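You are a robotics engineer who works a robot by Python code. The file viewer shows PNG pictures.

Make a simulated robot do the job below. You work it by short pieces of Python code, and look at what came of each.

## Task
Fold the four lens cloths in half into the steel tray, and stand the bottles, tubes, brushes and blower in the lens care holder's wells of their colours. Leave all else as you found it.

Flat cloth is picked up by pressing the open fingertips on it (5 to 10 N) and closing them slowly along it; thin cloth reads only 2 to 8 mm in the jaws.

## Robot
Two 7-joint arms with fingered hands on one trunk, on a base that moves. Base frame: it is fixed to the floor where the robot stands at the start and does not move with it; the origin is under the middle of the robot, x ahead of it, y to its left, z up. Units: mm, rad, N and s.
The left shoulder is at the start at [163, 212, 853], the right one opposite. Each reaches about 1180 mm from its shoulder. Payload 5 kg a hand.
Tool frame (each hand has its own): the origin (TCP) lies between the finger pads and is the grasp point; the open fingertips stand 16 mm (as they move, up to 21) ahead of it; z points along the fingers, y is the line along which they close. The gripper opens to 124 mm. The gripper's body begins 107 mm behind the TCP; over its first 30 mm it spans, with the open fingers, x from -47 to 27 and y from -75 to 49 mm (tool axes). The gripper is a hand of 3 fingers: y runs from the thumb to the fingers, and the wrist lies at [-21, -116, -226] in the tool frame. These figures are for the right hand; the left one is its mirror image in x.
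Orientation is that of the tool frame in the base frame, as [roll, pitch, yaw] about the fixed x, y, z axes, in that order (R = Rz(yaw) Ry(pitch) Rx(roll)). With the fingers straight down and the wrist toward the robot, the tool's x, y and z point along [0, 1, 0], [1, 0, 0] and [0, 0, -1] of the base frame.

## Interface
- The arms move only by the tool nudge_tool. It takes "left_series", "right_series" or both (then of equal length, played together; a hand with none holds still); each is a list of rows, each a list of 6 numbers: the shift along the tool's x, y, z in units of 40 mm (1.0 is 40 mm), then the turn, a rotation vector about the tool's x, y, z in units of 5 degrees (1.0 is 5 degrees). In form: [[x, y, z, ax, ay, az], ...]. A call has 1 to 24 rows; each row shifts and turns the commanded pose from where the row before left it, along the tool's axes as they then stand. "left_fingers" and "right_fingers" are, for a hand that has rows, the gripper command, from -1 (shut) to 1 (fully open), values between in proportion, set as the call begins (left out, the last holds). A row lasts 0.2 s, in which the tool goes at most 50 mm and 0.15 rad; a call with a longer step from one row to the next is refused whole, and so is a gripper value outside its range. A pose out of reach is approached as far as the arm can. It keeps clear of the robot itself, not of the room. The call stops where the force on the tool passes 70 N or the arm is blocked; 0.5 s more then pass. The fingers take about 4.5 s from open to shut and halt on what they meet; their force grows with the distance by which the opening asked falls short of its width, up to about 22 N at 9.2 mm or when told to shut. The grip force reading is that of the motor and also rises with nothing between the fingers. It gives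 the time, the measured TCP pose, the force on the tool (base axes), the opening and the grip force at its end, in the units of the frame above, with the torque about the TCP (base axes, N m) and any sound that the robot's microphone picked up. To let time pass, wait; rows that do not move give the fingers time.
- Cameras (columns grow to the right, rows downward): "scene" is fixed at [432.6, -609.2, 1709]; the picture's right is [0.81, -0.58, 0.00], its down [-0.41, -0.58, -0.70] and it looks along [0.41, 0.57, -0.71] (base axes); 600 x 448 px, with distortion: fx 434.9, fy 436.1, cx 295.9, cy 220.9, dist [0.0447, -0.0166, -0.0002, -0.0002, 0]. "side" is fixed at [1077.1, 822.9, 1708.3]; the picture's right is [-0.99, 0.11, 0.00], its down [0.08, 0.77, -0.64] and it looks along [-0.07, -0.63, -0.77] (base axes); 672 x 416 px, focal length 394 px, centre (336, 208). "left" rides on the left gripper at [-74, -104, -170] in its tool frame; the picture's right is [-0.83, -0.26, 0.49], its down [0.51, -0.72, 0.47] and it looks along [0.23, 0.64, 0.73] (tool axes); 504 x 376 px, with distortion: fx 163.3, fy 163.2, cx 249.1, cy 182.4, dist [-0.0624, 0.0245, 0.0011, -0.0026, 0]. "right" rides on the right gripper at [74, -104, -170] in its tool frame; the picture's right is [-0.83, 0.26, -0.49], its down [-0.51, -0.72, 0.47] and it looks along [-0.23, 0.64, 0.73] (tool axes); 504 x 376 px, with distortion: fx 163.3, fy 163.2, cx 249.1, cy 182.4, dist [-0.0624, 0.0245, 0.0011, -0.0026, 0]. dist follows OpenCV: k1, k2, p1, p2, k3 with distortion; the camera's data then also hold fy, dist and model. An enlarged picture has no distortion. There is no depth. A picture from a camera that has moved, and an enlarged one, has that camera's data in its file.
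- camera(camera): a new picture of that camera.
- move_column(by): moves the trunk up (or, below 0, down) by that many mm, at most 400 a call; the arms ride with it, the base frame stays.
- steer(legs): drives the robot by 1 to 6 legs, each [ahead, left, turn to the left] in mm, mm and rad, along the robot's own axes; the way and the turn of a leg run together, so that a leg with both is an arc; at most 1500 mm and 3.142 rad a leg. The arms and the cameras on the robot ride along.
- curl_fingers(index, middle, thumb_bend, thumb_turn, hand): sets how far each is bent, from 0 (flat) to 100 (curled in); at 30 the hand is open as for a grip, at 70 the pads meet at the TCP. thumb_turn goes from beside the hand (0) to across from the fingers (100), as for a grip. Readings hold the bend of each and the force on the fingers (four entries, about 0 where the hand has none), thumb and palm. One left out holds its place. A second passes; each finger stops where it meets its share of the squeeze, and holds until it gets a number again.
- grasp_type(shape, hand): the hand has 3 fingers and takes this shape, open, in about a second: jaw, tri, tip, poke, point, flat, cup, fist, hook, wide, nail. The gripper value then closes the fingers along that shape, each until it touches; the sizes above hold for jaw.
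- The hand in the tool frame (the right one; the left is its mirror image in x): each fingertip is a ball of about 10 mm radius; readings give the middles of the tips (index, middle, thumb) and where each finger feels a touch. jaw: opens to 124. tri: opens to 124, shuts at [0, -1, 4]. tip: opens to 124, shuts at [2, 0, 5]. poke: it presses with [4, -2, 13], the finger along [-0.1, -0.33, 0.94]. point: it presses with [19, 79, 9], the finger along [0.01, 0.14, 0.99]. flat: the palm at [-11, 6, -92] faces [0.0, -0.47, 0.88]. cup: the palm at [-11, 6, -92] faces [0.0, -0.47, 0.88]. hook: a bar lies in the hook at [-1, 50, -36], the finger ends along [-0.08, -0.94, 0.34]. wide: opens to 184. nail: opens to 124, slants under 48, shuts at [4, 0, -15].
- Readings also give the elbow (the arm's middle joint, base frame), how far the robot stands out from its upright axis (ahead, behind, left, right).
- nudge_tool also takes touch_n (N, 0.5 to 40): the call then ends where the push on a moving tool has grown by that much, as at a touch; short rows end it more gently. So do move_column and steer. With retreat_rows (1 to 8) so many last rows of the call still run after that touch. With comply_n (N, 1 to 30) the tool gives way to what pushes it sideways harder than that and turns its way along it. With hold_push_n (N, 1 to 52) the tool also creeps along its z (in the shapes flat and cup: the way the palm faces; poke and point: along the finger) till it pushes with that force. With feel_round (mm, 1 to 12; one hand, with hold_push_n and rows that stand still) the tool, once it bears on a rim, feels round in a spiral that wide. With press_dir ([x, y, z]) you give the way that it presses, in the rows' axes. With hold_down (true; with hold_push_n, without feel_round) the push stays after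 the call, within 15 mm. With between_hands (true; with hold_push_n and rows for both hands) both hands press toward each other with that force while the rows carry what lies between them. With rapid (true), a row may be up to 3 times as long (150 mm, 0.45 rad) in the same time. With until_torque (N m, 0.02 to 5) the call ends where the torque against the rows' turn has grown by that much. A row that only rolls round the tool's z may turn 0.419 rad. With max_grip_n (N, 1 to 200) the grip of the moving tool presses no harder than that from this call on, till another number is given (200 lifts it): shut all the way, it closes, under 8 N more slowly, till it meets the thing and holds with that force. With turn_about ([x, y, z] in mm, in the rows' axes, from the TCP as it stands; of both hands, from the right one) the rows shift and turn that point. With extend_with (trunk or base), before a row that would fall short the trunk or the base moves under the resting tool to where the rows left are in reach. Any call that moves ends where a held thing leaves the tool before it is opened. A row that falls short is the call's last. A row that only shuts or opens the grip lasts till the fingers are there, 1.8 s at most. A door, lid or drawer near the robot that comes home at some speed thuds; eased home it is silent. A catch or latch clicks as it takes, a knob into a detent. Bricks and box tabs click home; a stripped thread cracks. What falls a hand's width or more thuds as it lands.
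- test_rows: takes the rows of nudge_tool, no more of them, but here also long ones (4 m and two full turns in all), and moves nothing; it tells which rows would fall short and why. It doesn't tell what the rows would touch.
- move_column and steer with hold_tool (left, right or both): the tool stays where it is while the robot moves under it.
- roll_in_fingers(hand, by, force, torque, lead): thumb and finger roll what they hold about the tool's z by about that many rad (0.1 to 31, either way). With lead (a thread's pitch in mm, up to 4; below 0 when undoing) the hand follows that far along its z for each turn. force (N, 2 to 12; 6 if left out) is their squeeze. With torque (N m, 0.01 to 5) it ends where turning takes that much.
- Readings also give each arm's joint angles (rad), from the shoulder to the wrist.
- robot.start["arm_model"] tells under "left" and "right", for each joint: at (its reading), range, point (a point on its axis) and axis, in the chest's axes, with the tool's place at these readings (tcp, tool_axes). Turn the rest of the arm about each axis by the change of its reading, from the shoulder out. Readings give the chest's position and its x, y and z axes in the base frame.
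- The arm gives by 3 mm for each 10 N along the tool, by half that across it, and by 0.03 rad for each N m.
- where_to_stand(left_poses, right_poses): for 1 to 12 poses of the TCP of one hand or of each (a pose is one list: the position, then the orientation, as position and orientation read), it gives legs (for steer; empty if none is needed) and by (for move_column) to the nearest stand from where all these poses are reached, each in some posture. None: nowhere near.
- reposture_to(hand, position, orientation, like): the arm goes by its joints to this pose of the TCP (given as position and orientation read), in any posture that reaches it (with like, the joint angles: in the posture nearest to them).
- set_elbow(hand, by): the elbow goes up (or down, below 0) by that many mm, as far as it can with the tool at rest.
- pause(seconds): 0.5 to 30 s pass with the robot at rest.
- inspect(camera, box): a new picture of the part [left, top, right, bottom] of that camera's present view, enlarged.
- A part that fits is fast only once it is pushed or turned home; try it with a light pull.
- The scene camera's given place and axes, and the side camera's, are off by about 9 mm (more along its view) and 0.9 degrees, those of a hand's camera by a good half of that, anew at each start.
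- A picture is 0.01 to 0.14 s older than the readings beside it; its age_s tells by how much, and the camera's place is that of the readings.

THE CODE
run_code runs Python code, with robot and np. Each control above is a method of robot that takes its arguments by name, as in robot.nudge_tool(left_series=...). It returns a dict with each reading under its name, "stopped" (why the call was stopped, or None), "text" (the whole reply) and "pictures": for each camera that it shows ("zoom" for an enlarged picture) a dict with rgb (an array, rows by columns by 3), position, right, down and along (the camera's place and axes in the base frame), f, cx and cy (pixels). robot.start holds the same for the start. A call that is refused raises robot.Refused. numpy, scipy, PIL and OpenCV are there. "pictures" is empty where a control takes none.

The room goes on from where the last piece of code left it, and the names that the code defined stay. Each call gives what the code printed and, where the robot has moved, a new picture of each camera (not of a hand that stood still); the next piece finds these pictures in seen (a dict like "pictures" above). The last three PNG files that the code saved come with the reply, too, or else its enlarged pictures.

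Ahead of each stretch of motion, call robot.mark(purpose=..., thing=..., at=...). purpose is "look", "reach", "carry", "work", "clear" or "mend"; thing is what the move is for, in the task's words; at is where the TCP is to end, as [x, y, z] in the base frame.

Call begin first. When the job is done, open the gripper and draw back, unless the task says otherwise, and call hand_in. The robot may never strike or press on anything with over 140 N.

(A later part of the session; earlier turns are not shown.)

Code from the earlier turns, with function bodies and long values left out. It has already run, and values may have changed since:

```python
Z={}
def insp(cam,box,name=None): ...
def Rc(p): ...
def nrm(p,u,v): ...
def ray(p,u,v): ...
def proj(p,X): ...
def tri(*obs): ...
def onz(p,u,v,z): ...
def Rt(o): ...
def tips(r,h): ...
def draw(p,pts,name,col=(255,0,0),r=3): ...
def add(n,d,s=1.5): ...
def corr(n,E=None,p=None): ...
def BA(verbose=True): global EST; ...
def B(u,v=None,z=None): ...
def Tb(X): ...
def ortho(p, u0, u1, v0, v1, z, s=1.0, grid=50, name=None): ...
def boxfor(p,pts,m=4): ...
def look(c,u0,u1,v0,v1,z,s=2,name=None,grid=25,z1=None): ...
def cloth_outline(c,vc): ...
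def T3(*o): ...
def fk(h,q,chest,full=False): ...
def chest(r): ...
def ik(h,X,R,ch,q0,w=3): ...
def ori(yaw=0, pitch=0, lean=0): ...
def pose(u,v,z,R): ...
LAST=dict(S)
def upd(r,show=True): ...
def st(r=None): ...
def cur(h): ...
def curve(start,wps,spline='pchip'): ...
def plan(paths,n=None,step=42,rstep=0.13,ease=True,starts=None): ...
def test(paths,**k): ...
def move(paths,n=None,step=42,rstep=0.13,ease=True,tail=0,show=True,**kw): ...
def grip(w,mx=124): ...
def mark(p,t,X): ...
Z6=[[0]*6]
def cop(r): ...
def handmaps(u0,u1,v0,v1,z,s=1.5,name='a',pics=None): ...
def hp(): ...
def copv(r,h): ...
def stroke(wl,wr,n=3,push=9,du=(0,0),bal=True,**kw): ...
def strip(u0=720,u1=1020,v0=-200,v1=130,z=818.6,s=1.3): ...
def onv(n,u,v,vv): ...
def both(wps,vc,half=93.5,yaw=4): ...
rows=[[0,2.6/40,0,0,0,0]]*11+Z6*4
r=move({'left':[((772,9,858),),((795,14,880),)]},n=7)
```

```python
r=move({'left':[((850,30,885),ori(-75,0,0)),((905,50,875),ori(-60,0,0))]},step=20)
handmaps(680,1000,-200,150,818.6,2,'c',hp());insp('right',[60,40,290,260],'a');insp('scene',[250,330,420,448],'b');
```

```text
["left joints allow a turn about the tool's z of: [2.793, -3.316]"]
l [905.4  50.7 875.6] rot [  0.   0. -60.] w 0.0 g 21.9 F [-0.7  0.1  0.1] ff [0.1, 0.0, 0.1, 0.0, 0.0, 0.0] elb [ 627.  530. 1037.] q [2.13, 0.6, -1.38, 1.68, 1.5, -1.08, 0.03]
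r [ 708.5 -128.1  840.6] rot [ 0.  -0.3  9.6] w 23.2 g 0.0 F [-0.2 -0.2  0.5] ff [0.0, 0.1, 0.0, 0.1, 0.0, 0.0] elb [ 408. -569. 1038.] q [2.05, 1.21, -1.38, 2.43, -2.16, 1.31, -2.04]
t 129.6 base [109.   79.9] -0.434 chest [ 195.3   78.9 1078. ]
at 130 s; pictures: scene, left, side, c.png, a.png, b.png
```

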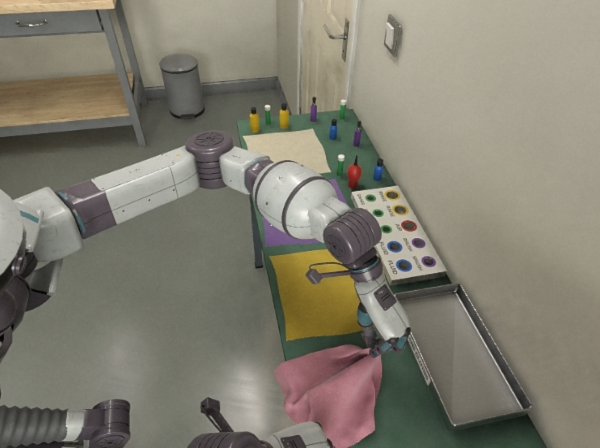

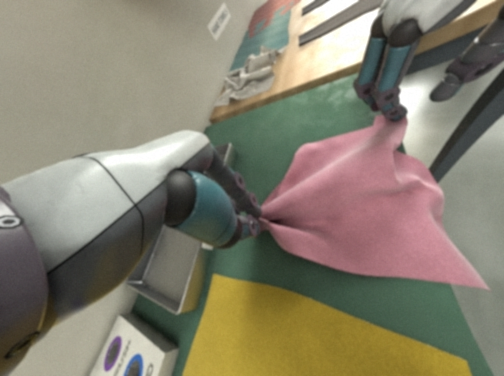

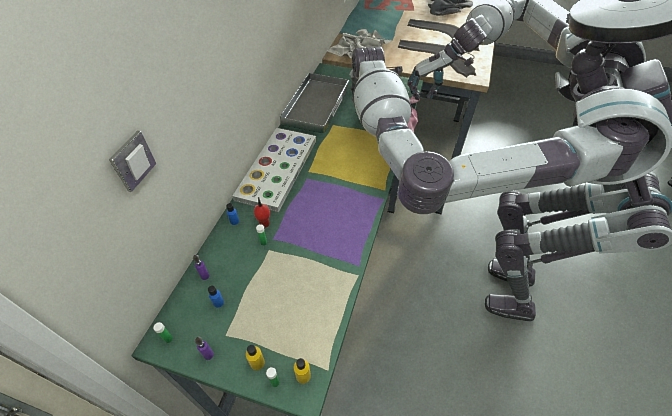

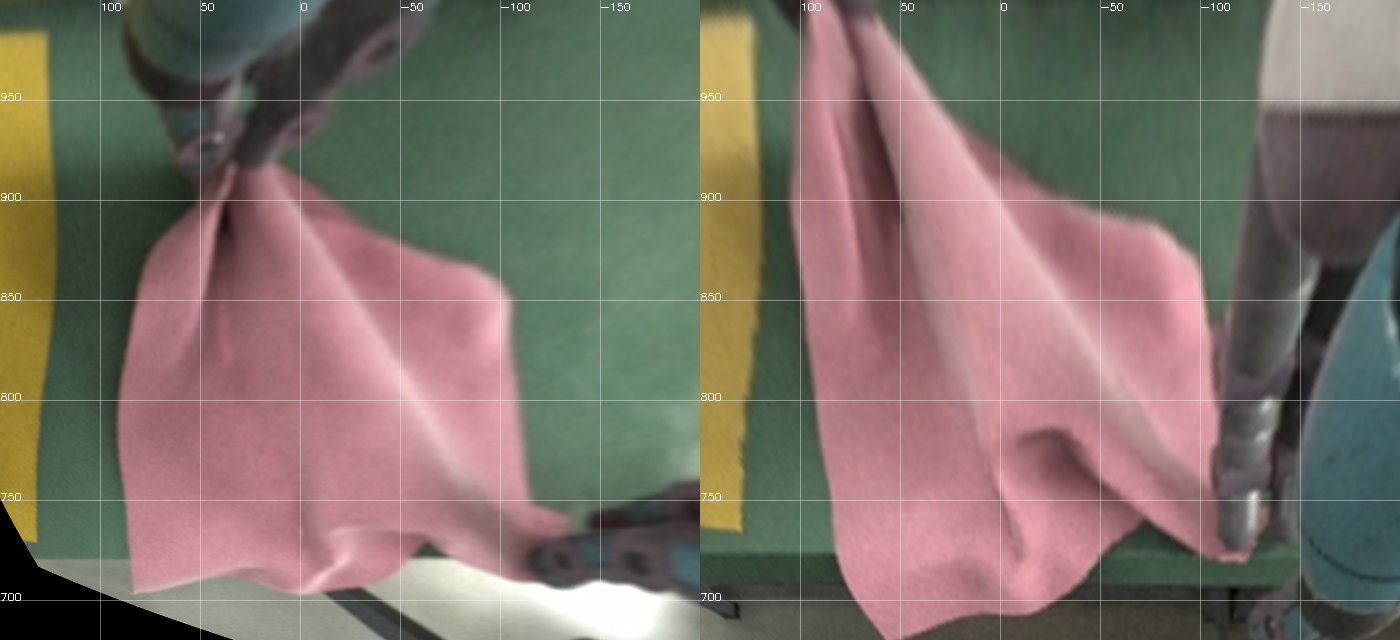

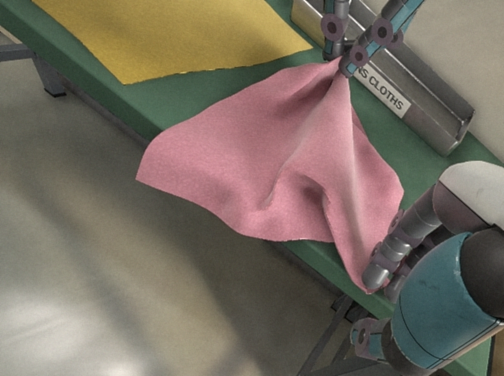

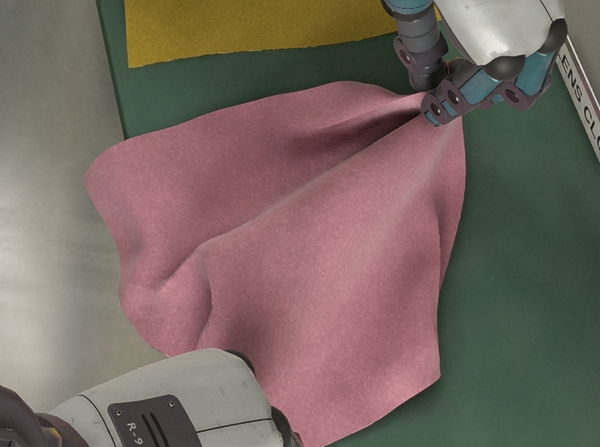

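```python
r=move({'right':[((706,-130,870),),((720,-135,895),)],'left':[((908,51,874),),((925,56,868),)]},step=20,show=False)
r=move({'left':[((972,72,852),)]},step=18)
handmaps(680,1020,-200,150,818.6,2,'c',hp());insp('right',[60,40,290,280],'a');insp('scene',[250,330,420,448],'b');
```

```text
["left joints allow a turn about the tool's z of: [2.443, -3.316]"]
l [971.3  71.5 854.2] rot [  0.2  -0.2 -60.1] w 0.0 g 22.4 F [-2.1 -0.5  2.6] ff [0.1, 3.3, 0.0, 0.0, 0.0, 0.0] elb [ 638.  510. 1028.] q [2.12, 0.56, -1.38, 1.48, 1.56, -1.05, -0.15]
r [ 719.7 -135.3  895.5] rot [ 0.1 -0.4 10.1] w 24.9 g 0.0 F [-0.3  0.1  0.1] ff [0.1, 0.0, 0.1, 0.1, 0.0, 0.0] elb [ 412. -568. 1055.] q [2.12, 1.2, -1.31, 2.39, -2.02, 1.36, -2.11]
t 133.2 base [108.9  79.8] -0.434 chest [ 194.7   78.9 1077.3]
at 133 s; pictures: scene, right, left, side, c.png, a.png, b.png
```

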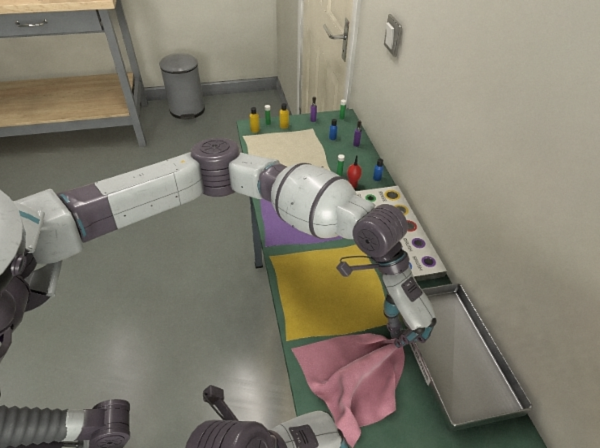

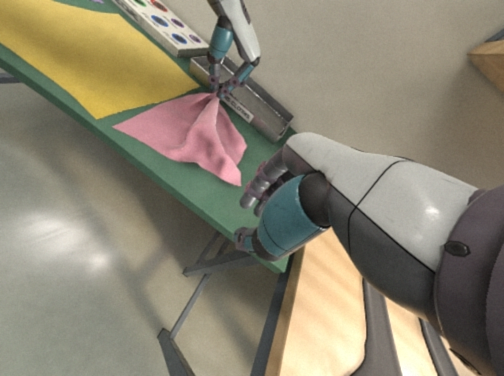

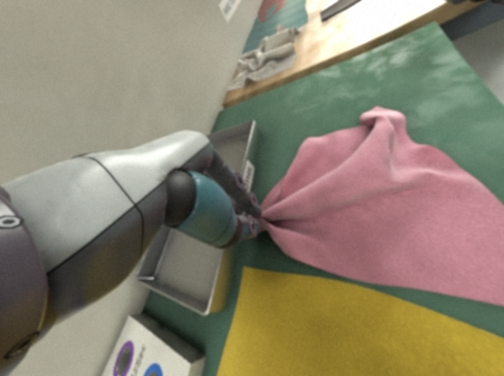

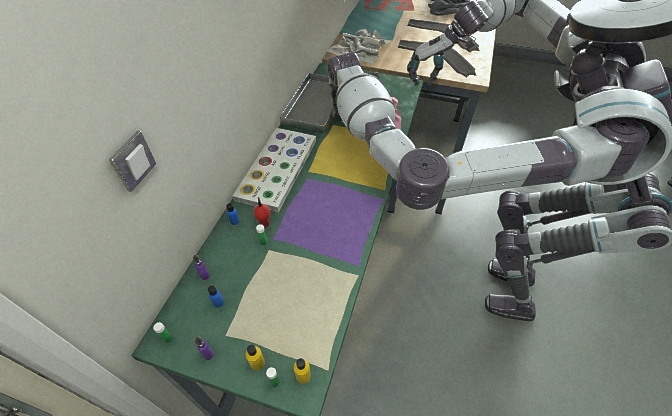

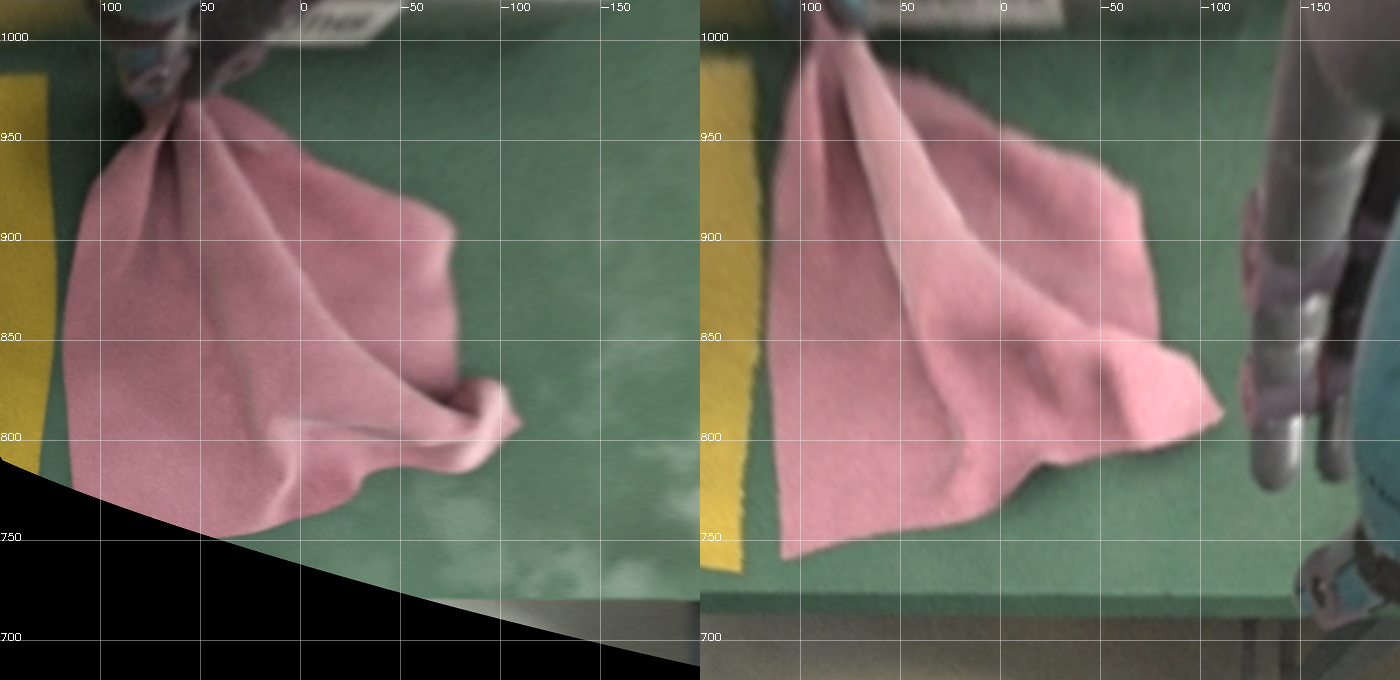

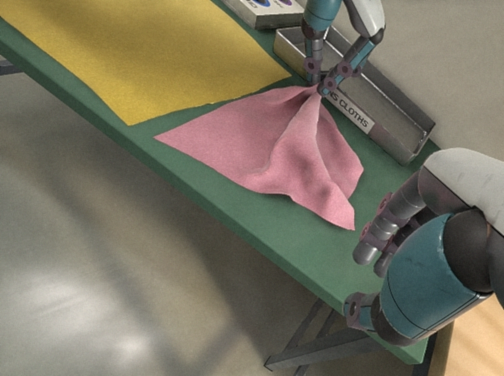

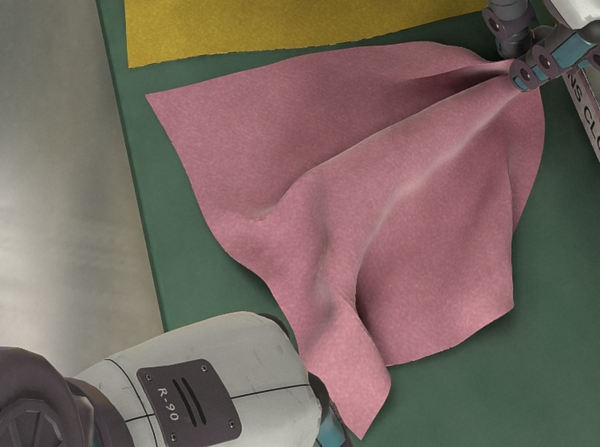

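```python
r=move({'left':[((957,68,848),)]},n=2,show=False)
r=upd(robot.nudge_tool(left_series=Z6*5,left_fingers=grip(26)),False)
r=move({'left':[((950,70,885),ori(-55,0,0)),((860,85,900),ori(-25,0,0)),((790,86,885),ori(-4,0,0))]},left_fingers=grip(56))
handmaps(700,1020,-200,150,818.6,2,'c',hp());insp('right',[110,70,260,200],'r9');insp('scene',[280,330,430,448],'s9');Z['l9']=insp('left',[240,80,440,260])
```

```text
["left joints allow a turn about the tool's z of: [4.189, -2.094]"]
l [790.7  85.4 885.7] rot [-0.2 -0.  -3.6] w 56.0 g 0.0 F [ 0.3  0.5 -0.1] ff [0.0, 0.1, 0.1, 0.1, 0.1, 0.0] elb [ 615.  553. 1078.] q [2.24, 0.66, -1.49, 2.16, 1.0, -1.55, 1.43]
r [ 720.5 -135.3  894.8] rot [ 0.1 -0.3 10.1] w 24.9 g 0.0 F [-0.3 -0.1  0.4] ff [0.1, 0.0, 0.0, 0.1, 0.0, 0.0] elb [ 412. -568. 1054.] q [2.12, 1.2, -1.31, 2.39, -2.02, 1.36, -2.11]
t 138.7 base [109.   79.9] -0.434 chest [ 195.4   79.3 1077. ]
at 139 s; pictures: scene, left, side, c.png, r9.png, s9.png
```

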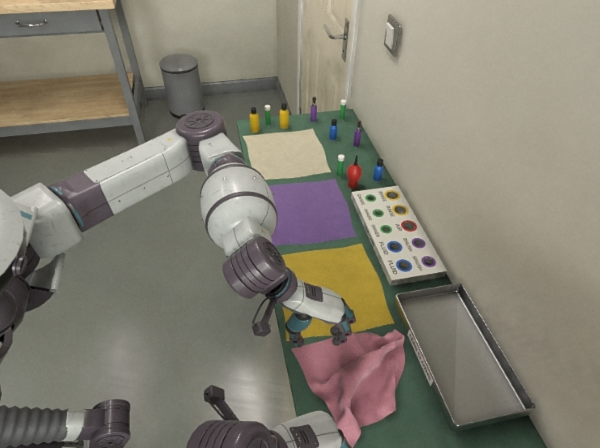

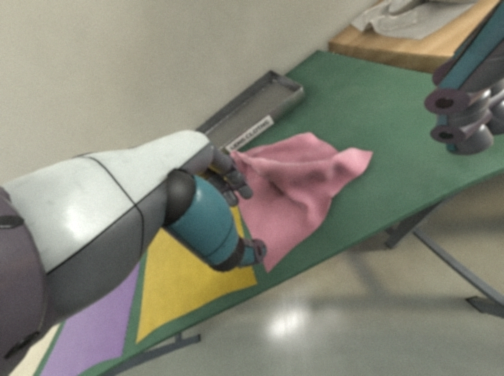

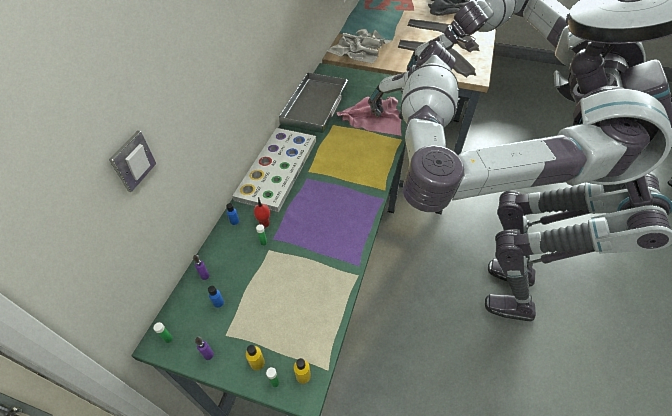

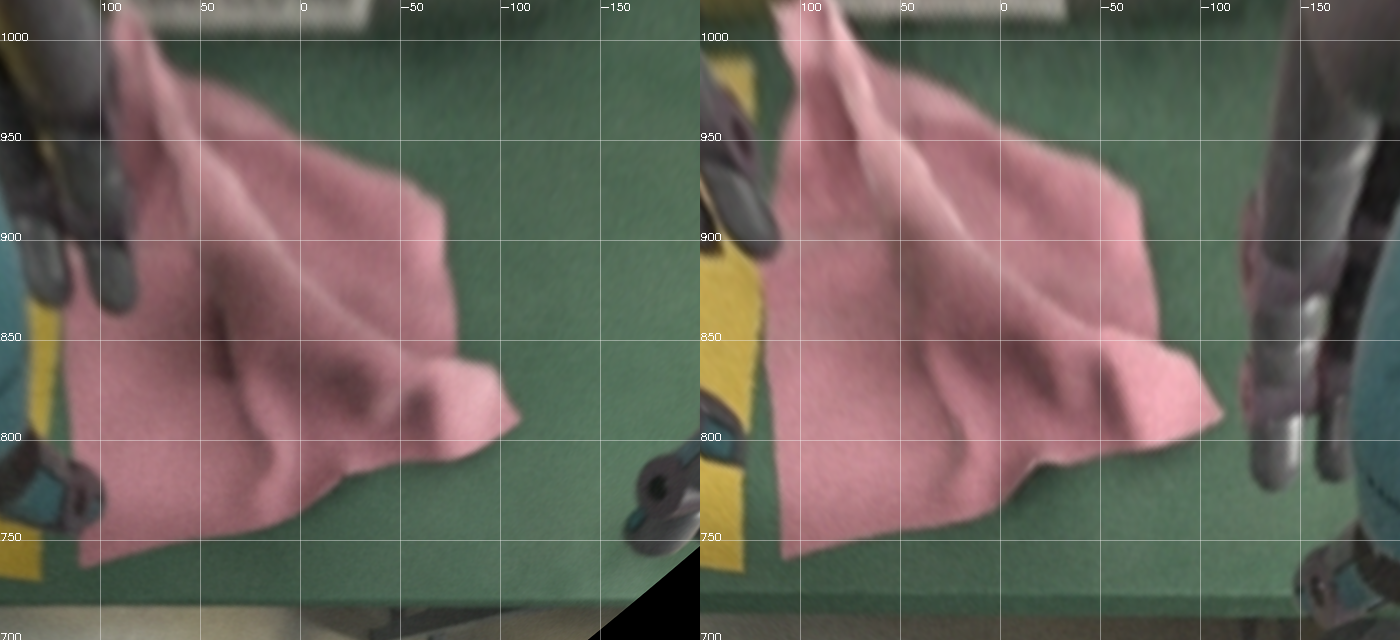

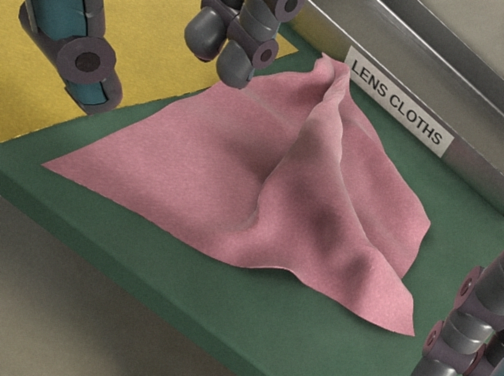

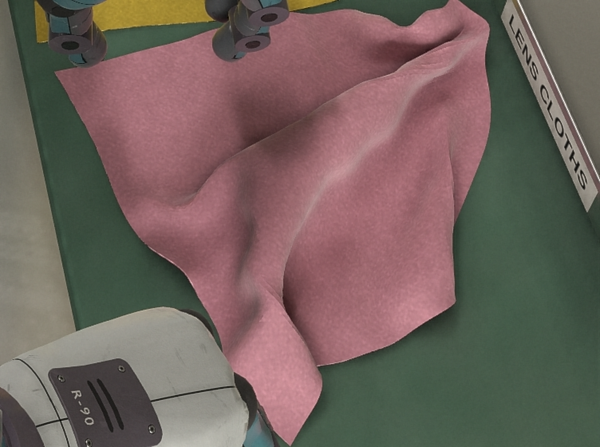

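```python
insp('left',[320,130,390,190],'l10');insp('right',[200,150,260,200],'r10');
print(T3(('r9',414,335),('s9',290,445)),T3(('r9',42,163),('s9',55,72)))
```

```text
(array([ 819.2, -113.9,  811.1]), [0.8, 0.8]) (array([742.3, 105.8, 818.6]), [2.7, 2.7])
at 139 s; pictures: l10.png, r10.png
```

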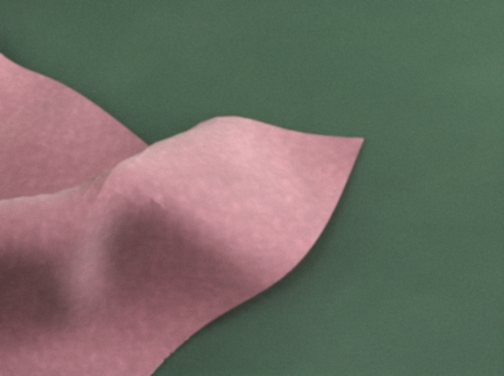

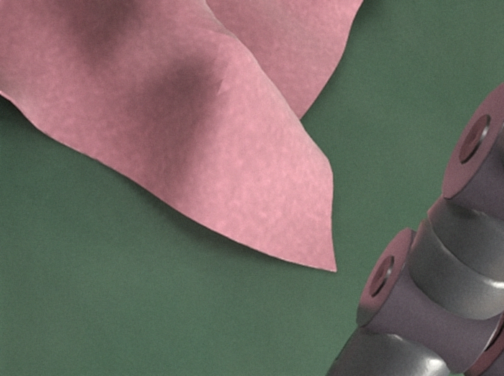

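```python
mark('reach','yellow lens cloth',(861,247,835))
pa={'left':[((830,230,900),ori(-4,0,0)),((861,343,880),),((861,343,852),)],'right':[((800,15,905),ori(6,0,0)),((857,151,882),ori(4,0,0)),((857,151,853),)]}
test(pa)
r=move(pa,left_fingers=grip(73),right_fingers=grip(73))
handmaps(700,1020,90,400,818.6,2,'c',hp())
```

```text
10 rows: every row is in reach
left fingertips at the last pose, as now bent (base frame): [[954.0, -71.0, 847.0], [967.0, -50.0, 847.0], [892.0, -28.0, 850.0]]
right fingertips at the last pose, as now bent (base frame): [[866.0, -220.0, 849.0], [857.0, -243.0, 848.0], [821.0, -212.0, 849.0]]
["left joints allow a turn about the tool's z of: [3.665, -2.094]", "right joints allow a turn about the tool's z of: [5.411, -0.873]"]
l [861.2 343.6 852.7] rot [ 0.   0.6 -4.2] w 70.1 g 0.0 F [-0.   0.1  0. ] ff [0.0, 0.0, 0.0, 0.0, 0.0, 0.0] elb [ 456.  704. 1055.] q [2.17, 1.12, -1.47, 2.04, 1.08, -1.22, 0.93]
r [857.6 151.5 853.1] rot [0.1 0.1 4. ] w 71.1 g 0.1 F [-0.2 -0.1  0.4] ff [0.0, 0.0, 0.0, 0.0, 0.0, 0.1] elb [ 655. -309. 1033.] q [2.14, 0.45, -1.45, 1.91, -2.24, 1.54, -1.79]
t 141.2 base [109.   79.9] -0.434 chest [ 195.6   79.4 1076.4]
at 141 s; pictures: scene, right, left, side, c.png
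```

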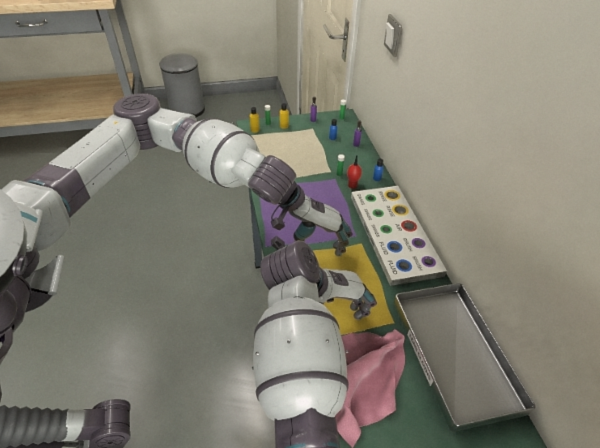

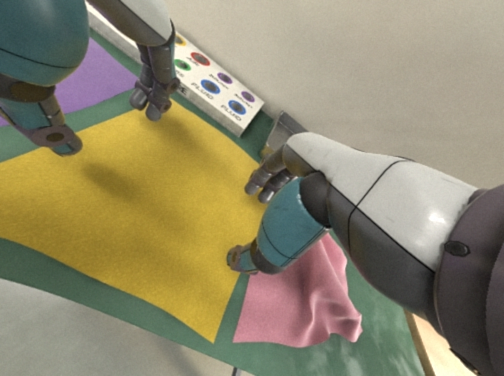

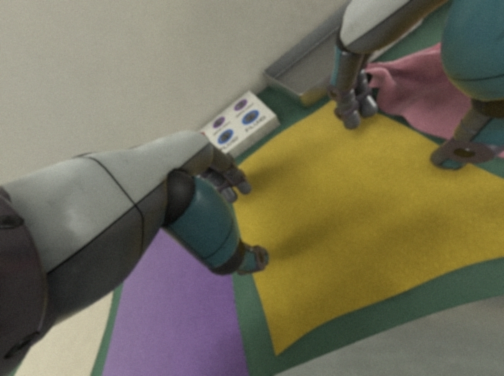

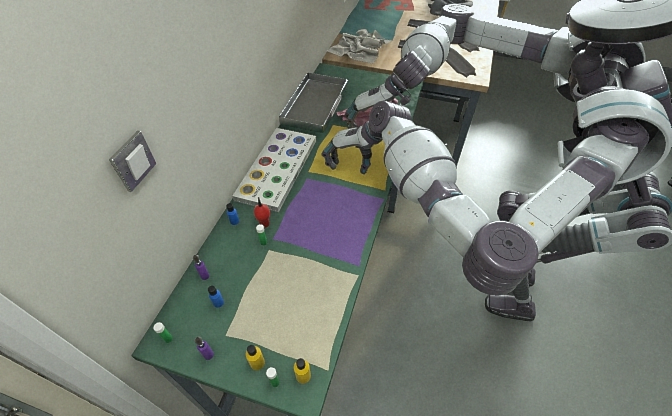

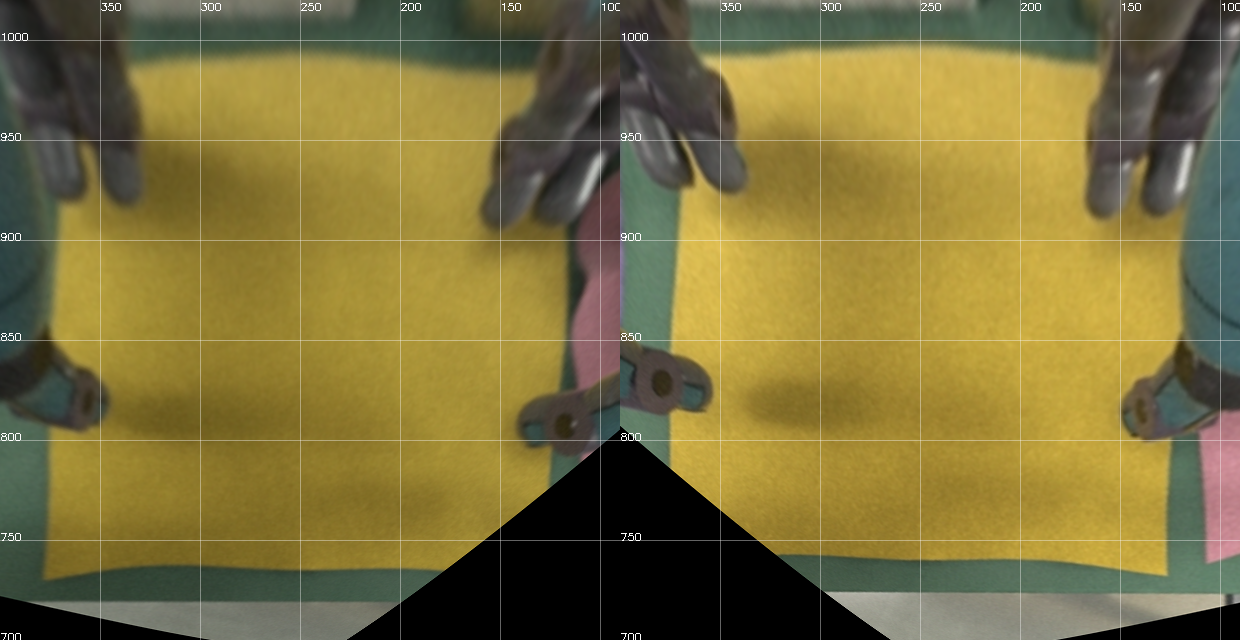

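```python
r=move({'left':[((856.5,341,835.5),ori(-4,0,0))],'right':[((857,151,837),ori(4,0,0))]},n=3,show=False)
mark('work','yellow lens cloth',(893,246,834))
r=stroke(73,73,n=5,push=7,bal=False);print(r['left_finger forces'],r['right_finger forces'])
```

```text
l [856.  339.9 833.6] w73 g0 cop [-35.  -0.   8.] ry -0.1 tips [45, 46, -46] | r [856.9 150.4 835.1] w73 g0 cop [ 24. -12.   7.] ry -0.4 tips [47, 47, -47] 
[0.1, 0.1, 0.1, 0.0, 0.6, 0.0] [0.0, 0.0, 0.0, 0.0, 0.8, 0.0]
at 144 s; pictures: scene, right, left, side
```

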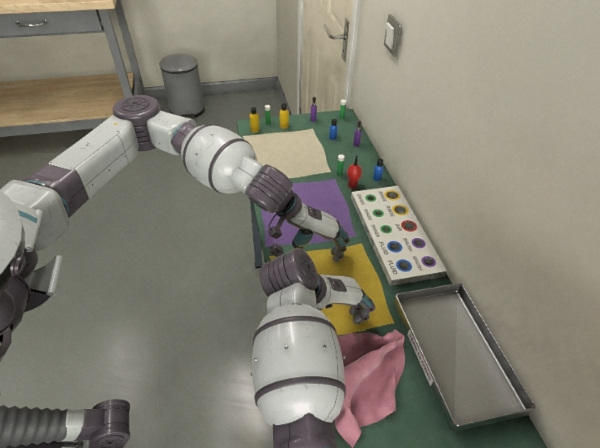

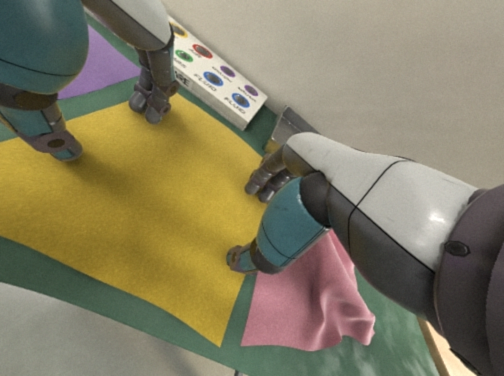

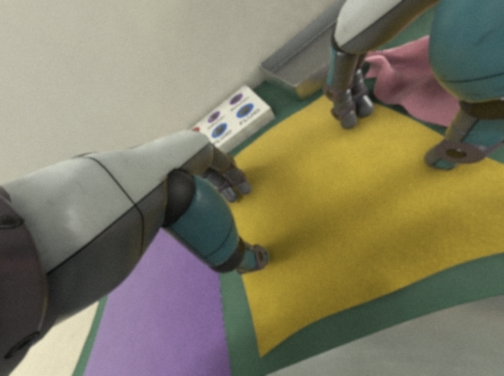

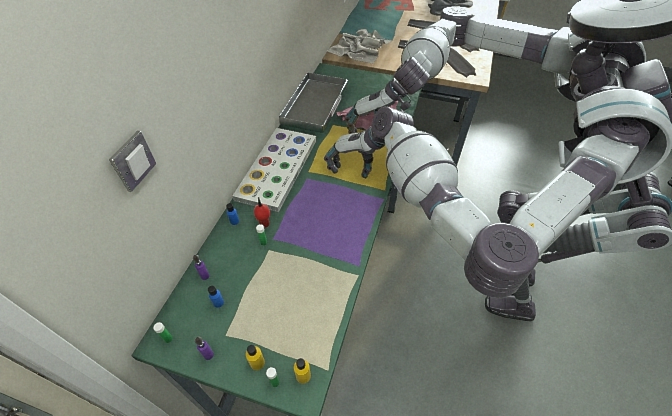

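```python
def gather(w,shift,n,push=7,tl=None,tail=2,hands=('left','right'),**kw):
    a={}
    for i,h in enumerate(hands):
        c=copv(LAST,h)[0];half=LAST[h+'_width']/2+11
        t=-np.clip(c/half,-1,1)*0.4/5 if tl is None else tl[i]/5
        d=cur(h)[1].T@B(shift[i] if np.ndim(shift) else shift,0,0)/40/n
        a[h+'_series']=[[d[0],d[1],0,t if k==0 else 0,0,0] for k in range(n)]+Z6*tail;a[h+'_fingers']=grip(w)
    r=upd(robot.nudge_tool(**a,hold_push_n=push,**kw),False)
    print(' | '.join('%s %s w%.0f g%.0f cop %s tips %s'%(h[0],cur(h)[0],r[h+'_width'],r[h+'_grasp_force'],np.round(copv(r,h)),[round(t[1]) for t in r[h+'_fingertips']]) for h in hands),r['stopped'] or '')
    return r
r=gather(18,27,10)
handmaps(700,1020,90,400,818.6,2,'c',hp());insp('left',[320,80,490,210],'a');insp('right',[20,80,190,210],'b');
```

```text
l [873.2 341.  831.3] w11 g22 cop [  7. -14.  -0.] tips [0, 5, -13] | r [873.2 150.  833.3] w23 g22 cop [16. -8.  1.] tips [10, 28, -7] stopped in row 8 (left hand): the held thing left the tool; the commanded pose is now the measured one
at 147 s; pictures: scene, right, left, side, c.png, a.png, b.png
```

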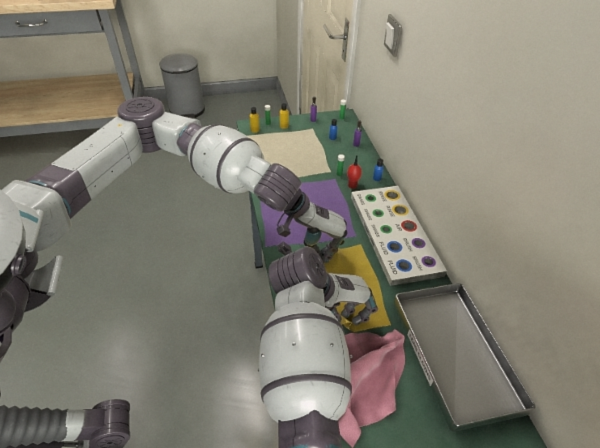

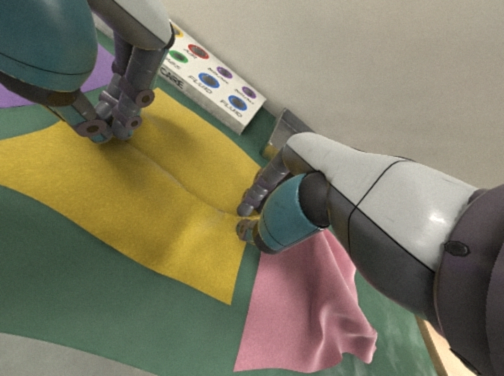

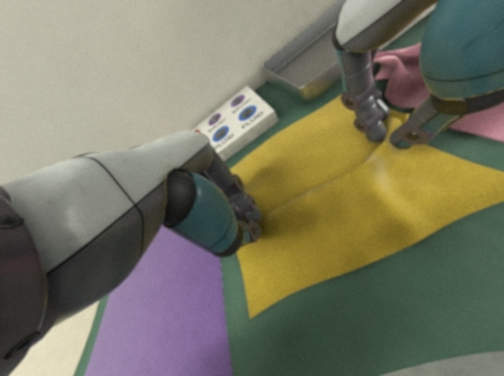

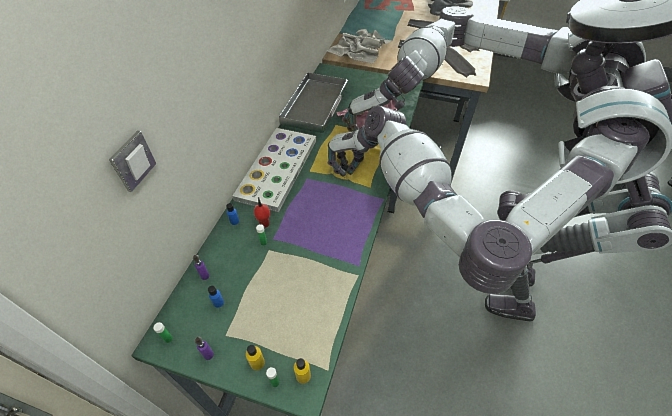

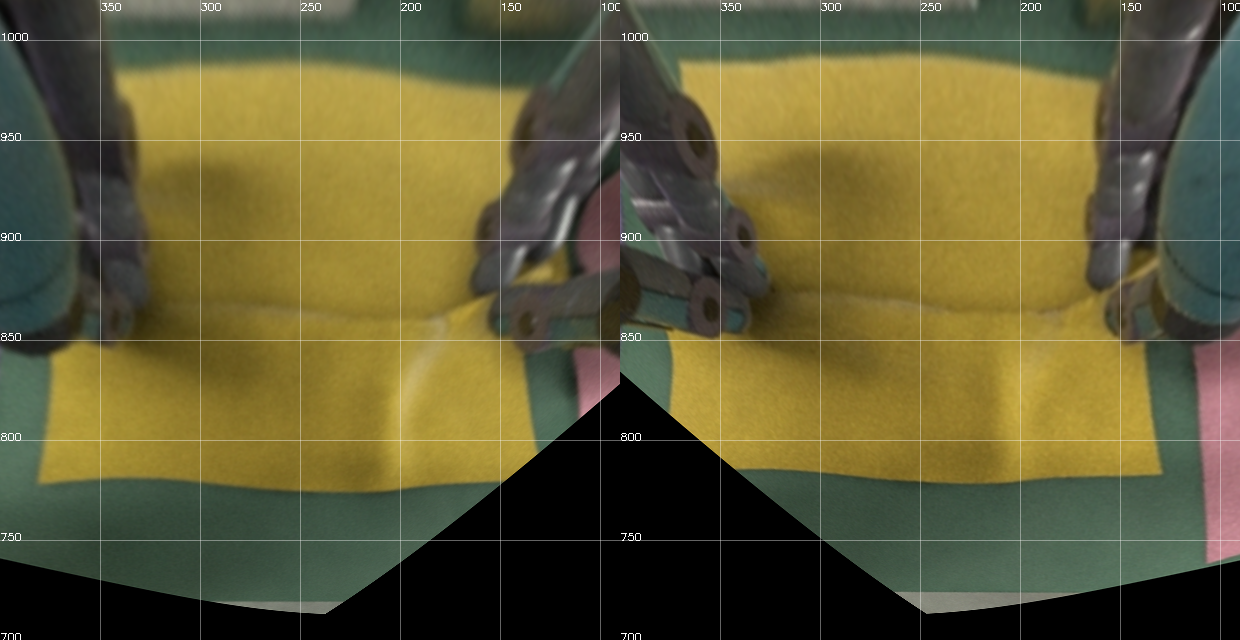

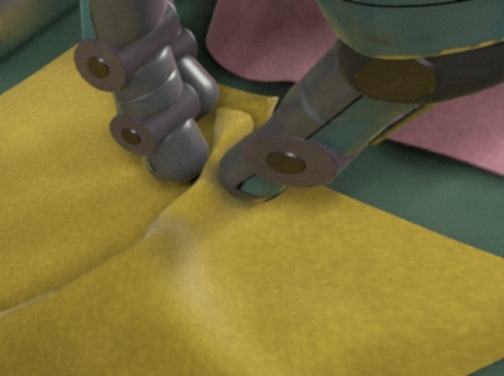

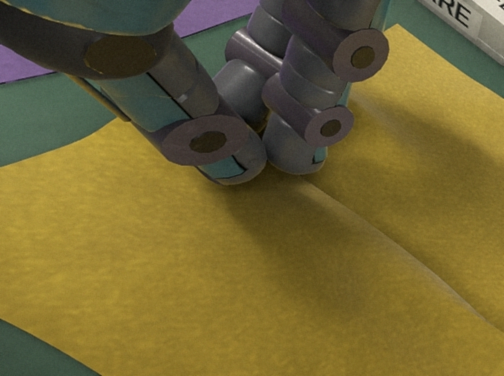

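```python
insp('left',[365,100,425,155],'a');insp('side',[325,155,385,195],'b');insp('right',[95,115,185,190],'c');
```

```text
at 147 s; pictures: a.png, b.png, c.png
```

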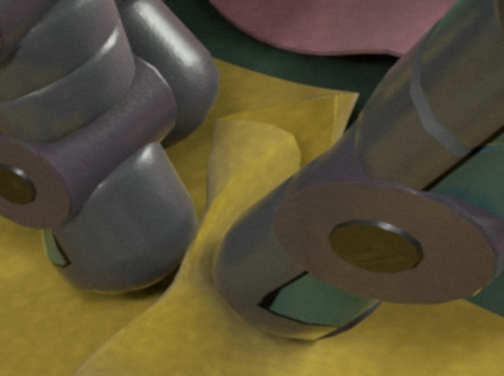

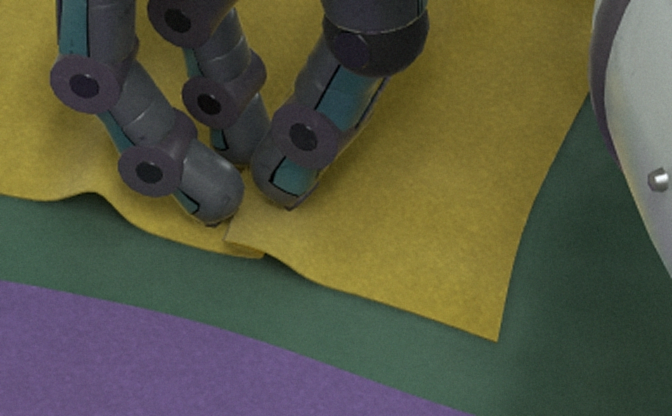

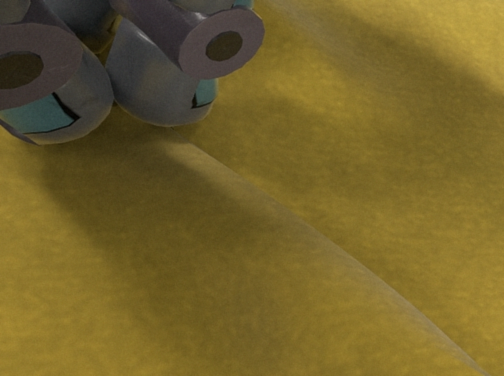

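```python
r=gather(0,4,3,push=5,tl=(0,0),tail=4)
r=move({'left':[((876,341,858),)],'right':[((876,150,860),)]},n=6)
print(r['left_fingertips'],r['right_fingertips'])
handmaps(700,1020,90,400,818.6,2,'c',hp());insp('left',[320,80,490,210],'a');insp('side',[315,135,405,195],'b');
```

```text
l [876.2 340.6 832.1] w0 g22 cop [-14.  -6.   5.] tips [-2, -3, -14] | r [876.9 148.7 834.9] w8 g22 cop [ 2. -1.  4.] tips [7, 17, -7] 
["left joints allow a turn about the tool's z of: [3.665, -2.269]", "right joints allow a turn about the tool's z of: [5.411, -0.873]"]
l [876.8 341.6 855.2] rot [ 0.1  0.3 -3.8] w 2.7 g 10.4 F [-0.1  0.3 -0.4] ff [0.1, 0.0, 0.0, 0.0, 0.1, 0.1] elb [ 467.  698. 1053.] q [2.15, 1.09, -1.46, 2.0, 1.07, -1.22, 0.92]
r [876.5 151.2 857.4] rot [-0.2 -0.2  4.1] w 3.4 g 22.2 F [-0.2  0.1 -0.2] ff [0.0, 0.0, 0.1, 0.2, 0.1, 0.0] elb [ 657. -306. 1037.] q [2.15, 0.44, -1.45, 1.86, -2.24, 1.52, -1.82]
t 150.6 base [109.   79.9] -0.434 chest [ 195.4   79.3 1077.7]
[[-9.2, 3.8, 3.9], [16.1, 3.9, 4.2], [0.8, -14.9, 2.5]] [[9.6, 5.5, 5.1], [-14.9, 16.5, 2.3], [-6.9, 0.1, -1.1]]
at 153 s; pictures: scene, right, left, side, c.png, a.png, b.png
```

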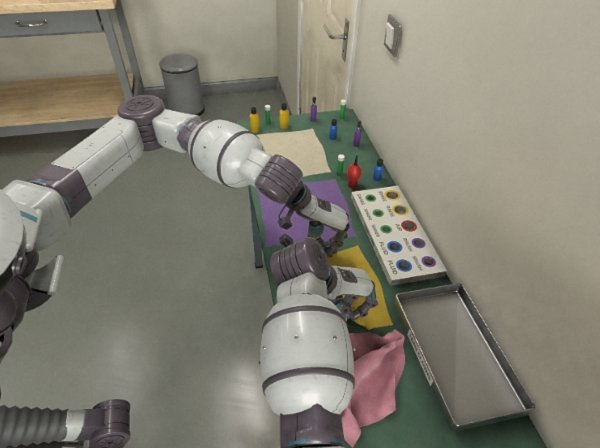

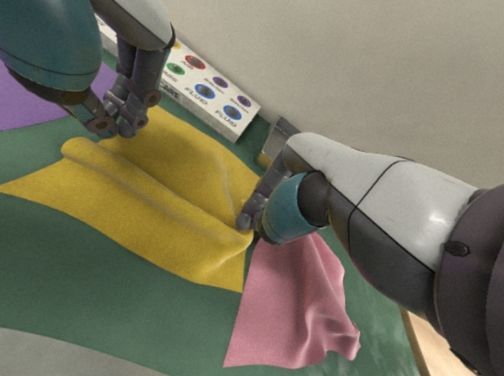

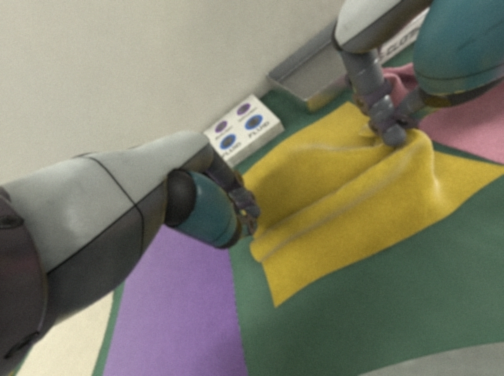

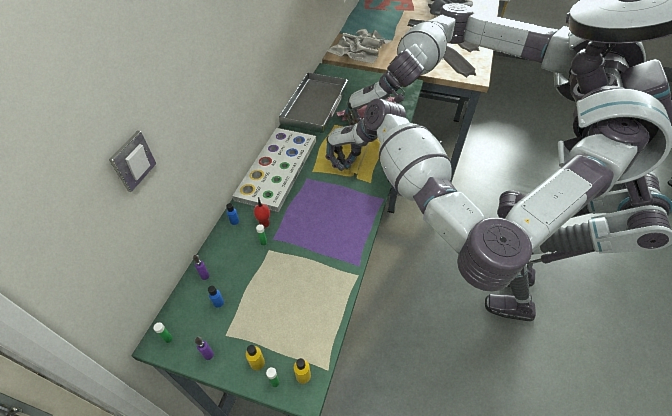

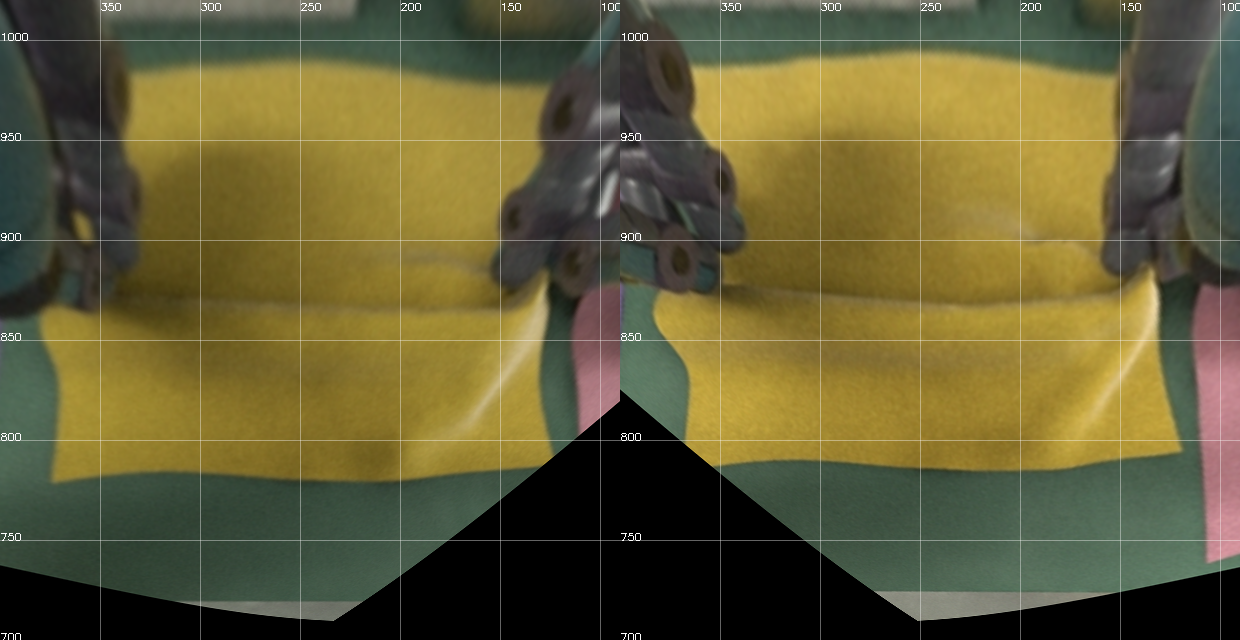

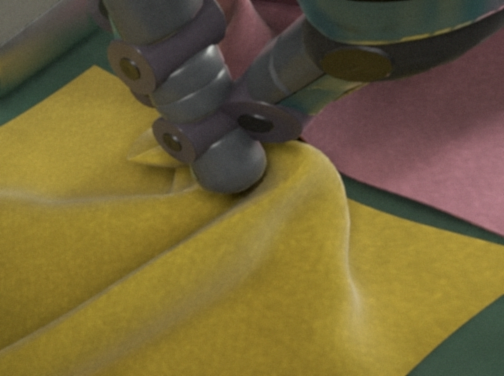

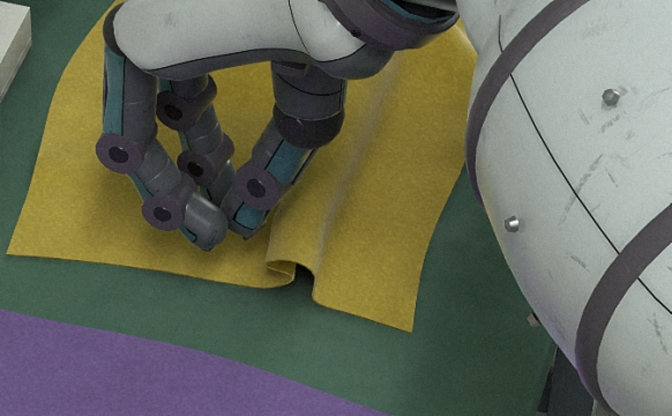

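```python
mark('mend','yellow lens cloth',(830,246,834))
r=move({'left':[((865,341,860),),((852,341,858),)],'right':[((872,151,853),),((858,152,858),)]},n=9,left_fingers=grip(66),right_fingers=grip(66))
handmaps(700,1020,90,400,818.6,2,'c',hp());insp('left',[320,80,490,210],'a');
```

```text
["left joints allow a turn about the tool's z of: [3.665, -2.094]", "right joints allow a turn about the tool's z of: [5.411, -0.873]"]
l [852.4 340.8 857.4] rot [ 0.1  0.3 -3.8] w 64.0 g 0.0 F [0.  0.2 0. ] ff [0.0, 0.1, 0.0, 0.0, 0.1, 0.0] elb [ 453.  705. 1053.] q [2.15, 1.13, -1.44, 2.07, 1.06, -1.24, 0.95]
r [858.3 151.8 857.9] rot [-0.2 -0.2  4. ] w 65.7 g 0.1 F [-0.2  0.1  0.2] ff [0.1, 0.1, 0.0, 0.1, 0.1, 0.1] elb [ 656. -308. 1037.] q [2.15, 0.44, -1.45, 1.91, -2.24, 1.55, -1.79]
t 155.4 base [109.   79.9] -0.434 chest [ 195.5   79.2 1077.8]
at 155 s; pictures: scene, right, left, side, c.png, a.png
```

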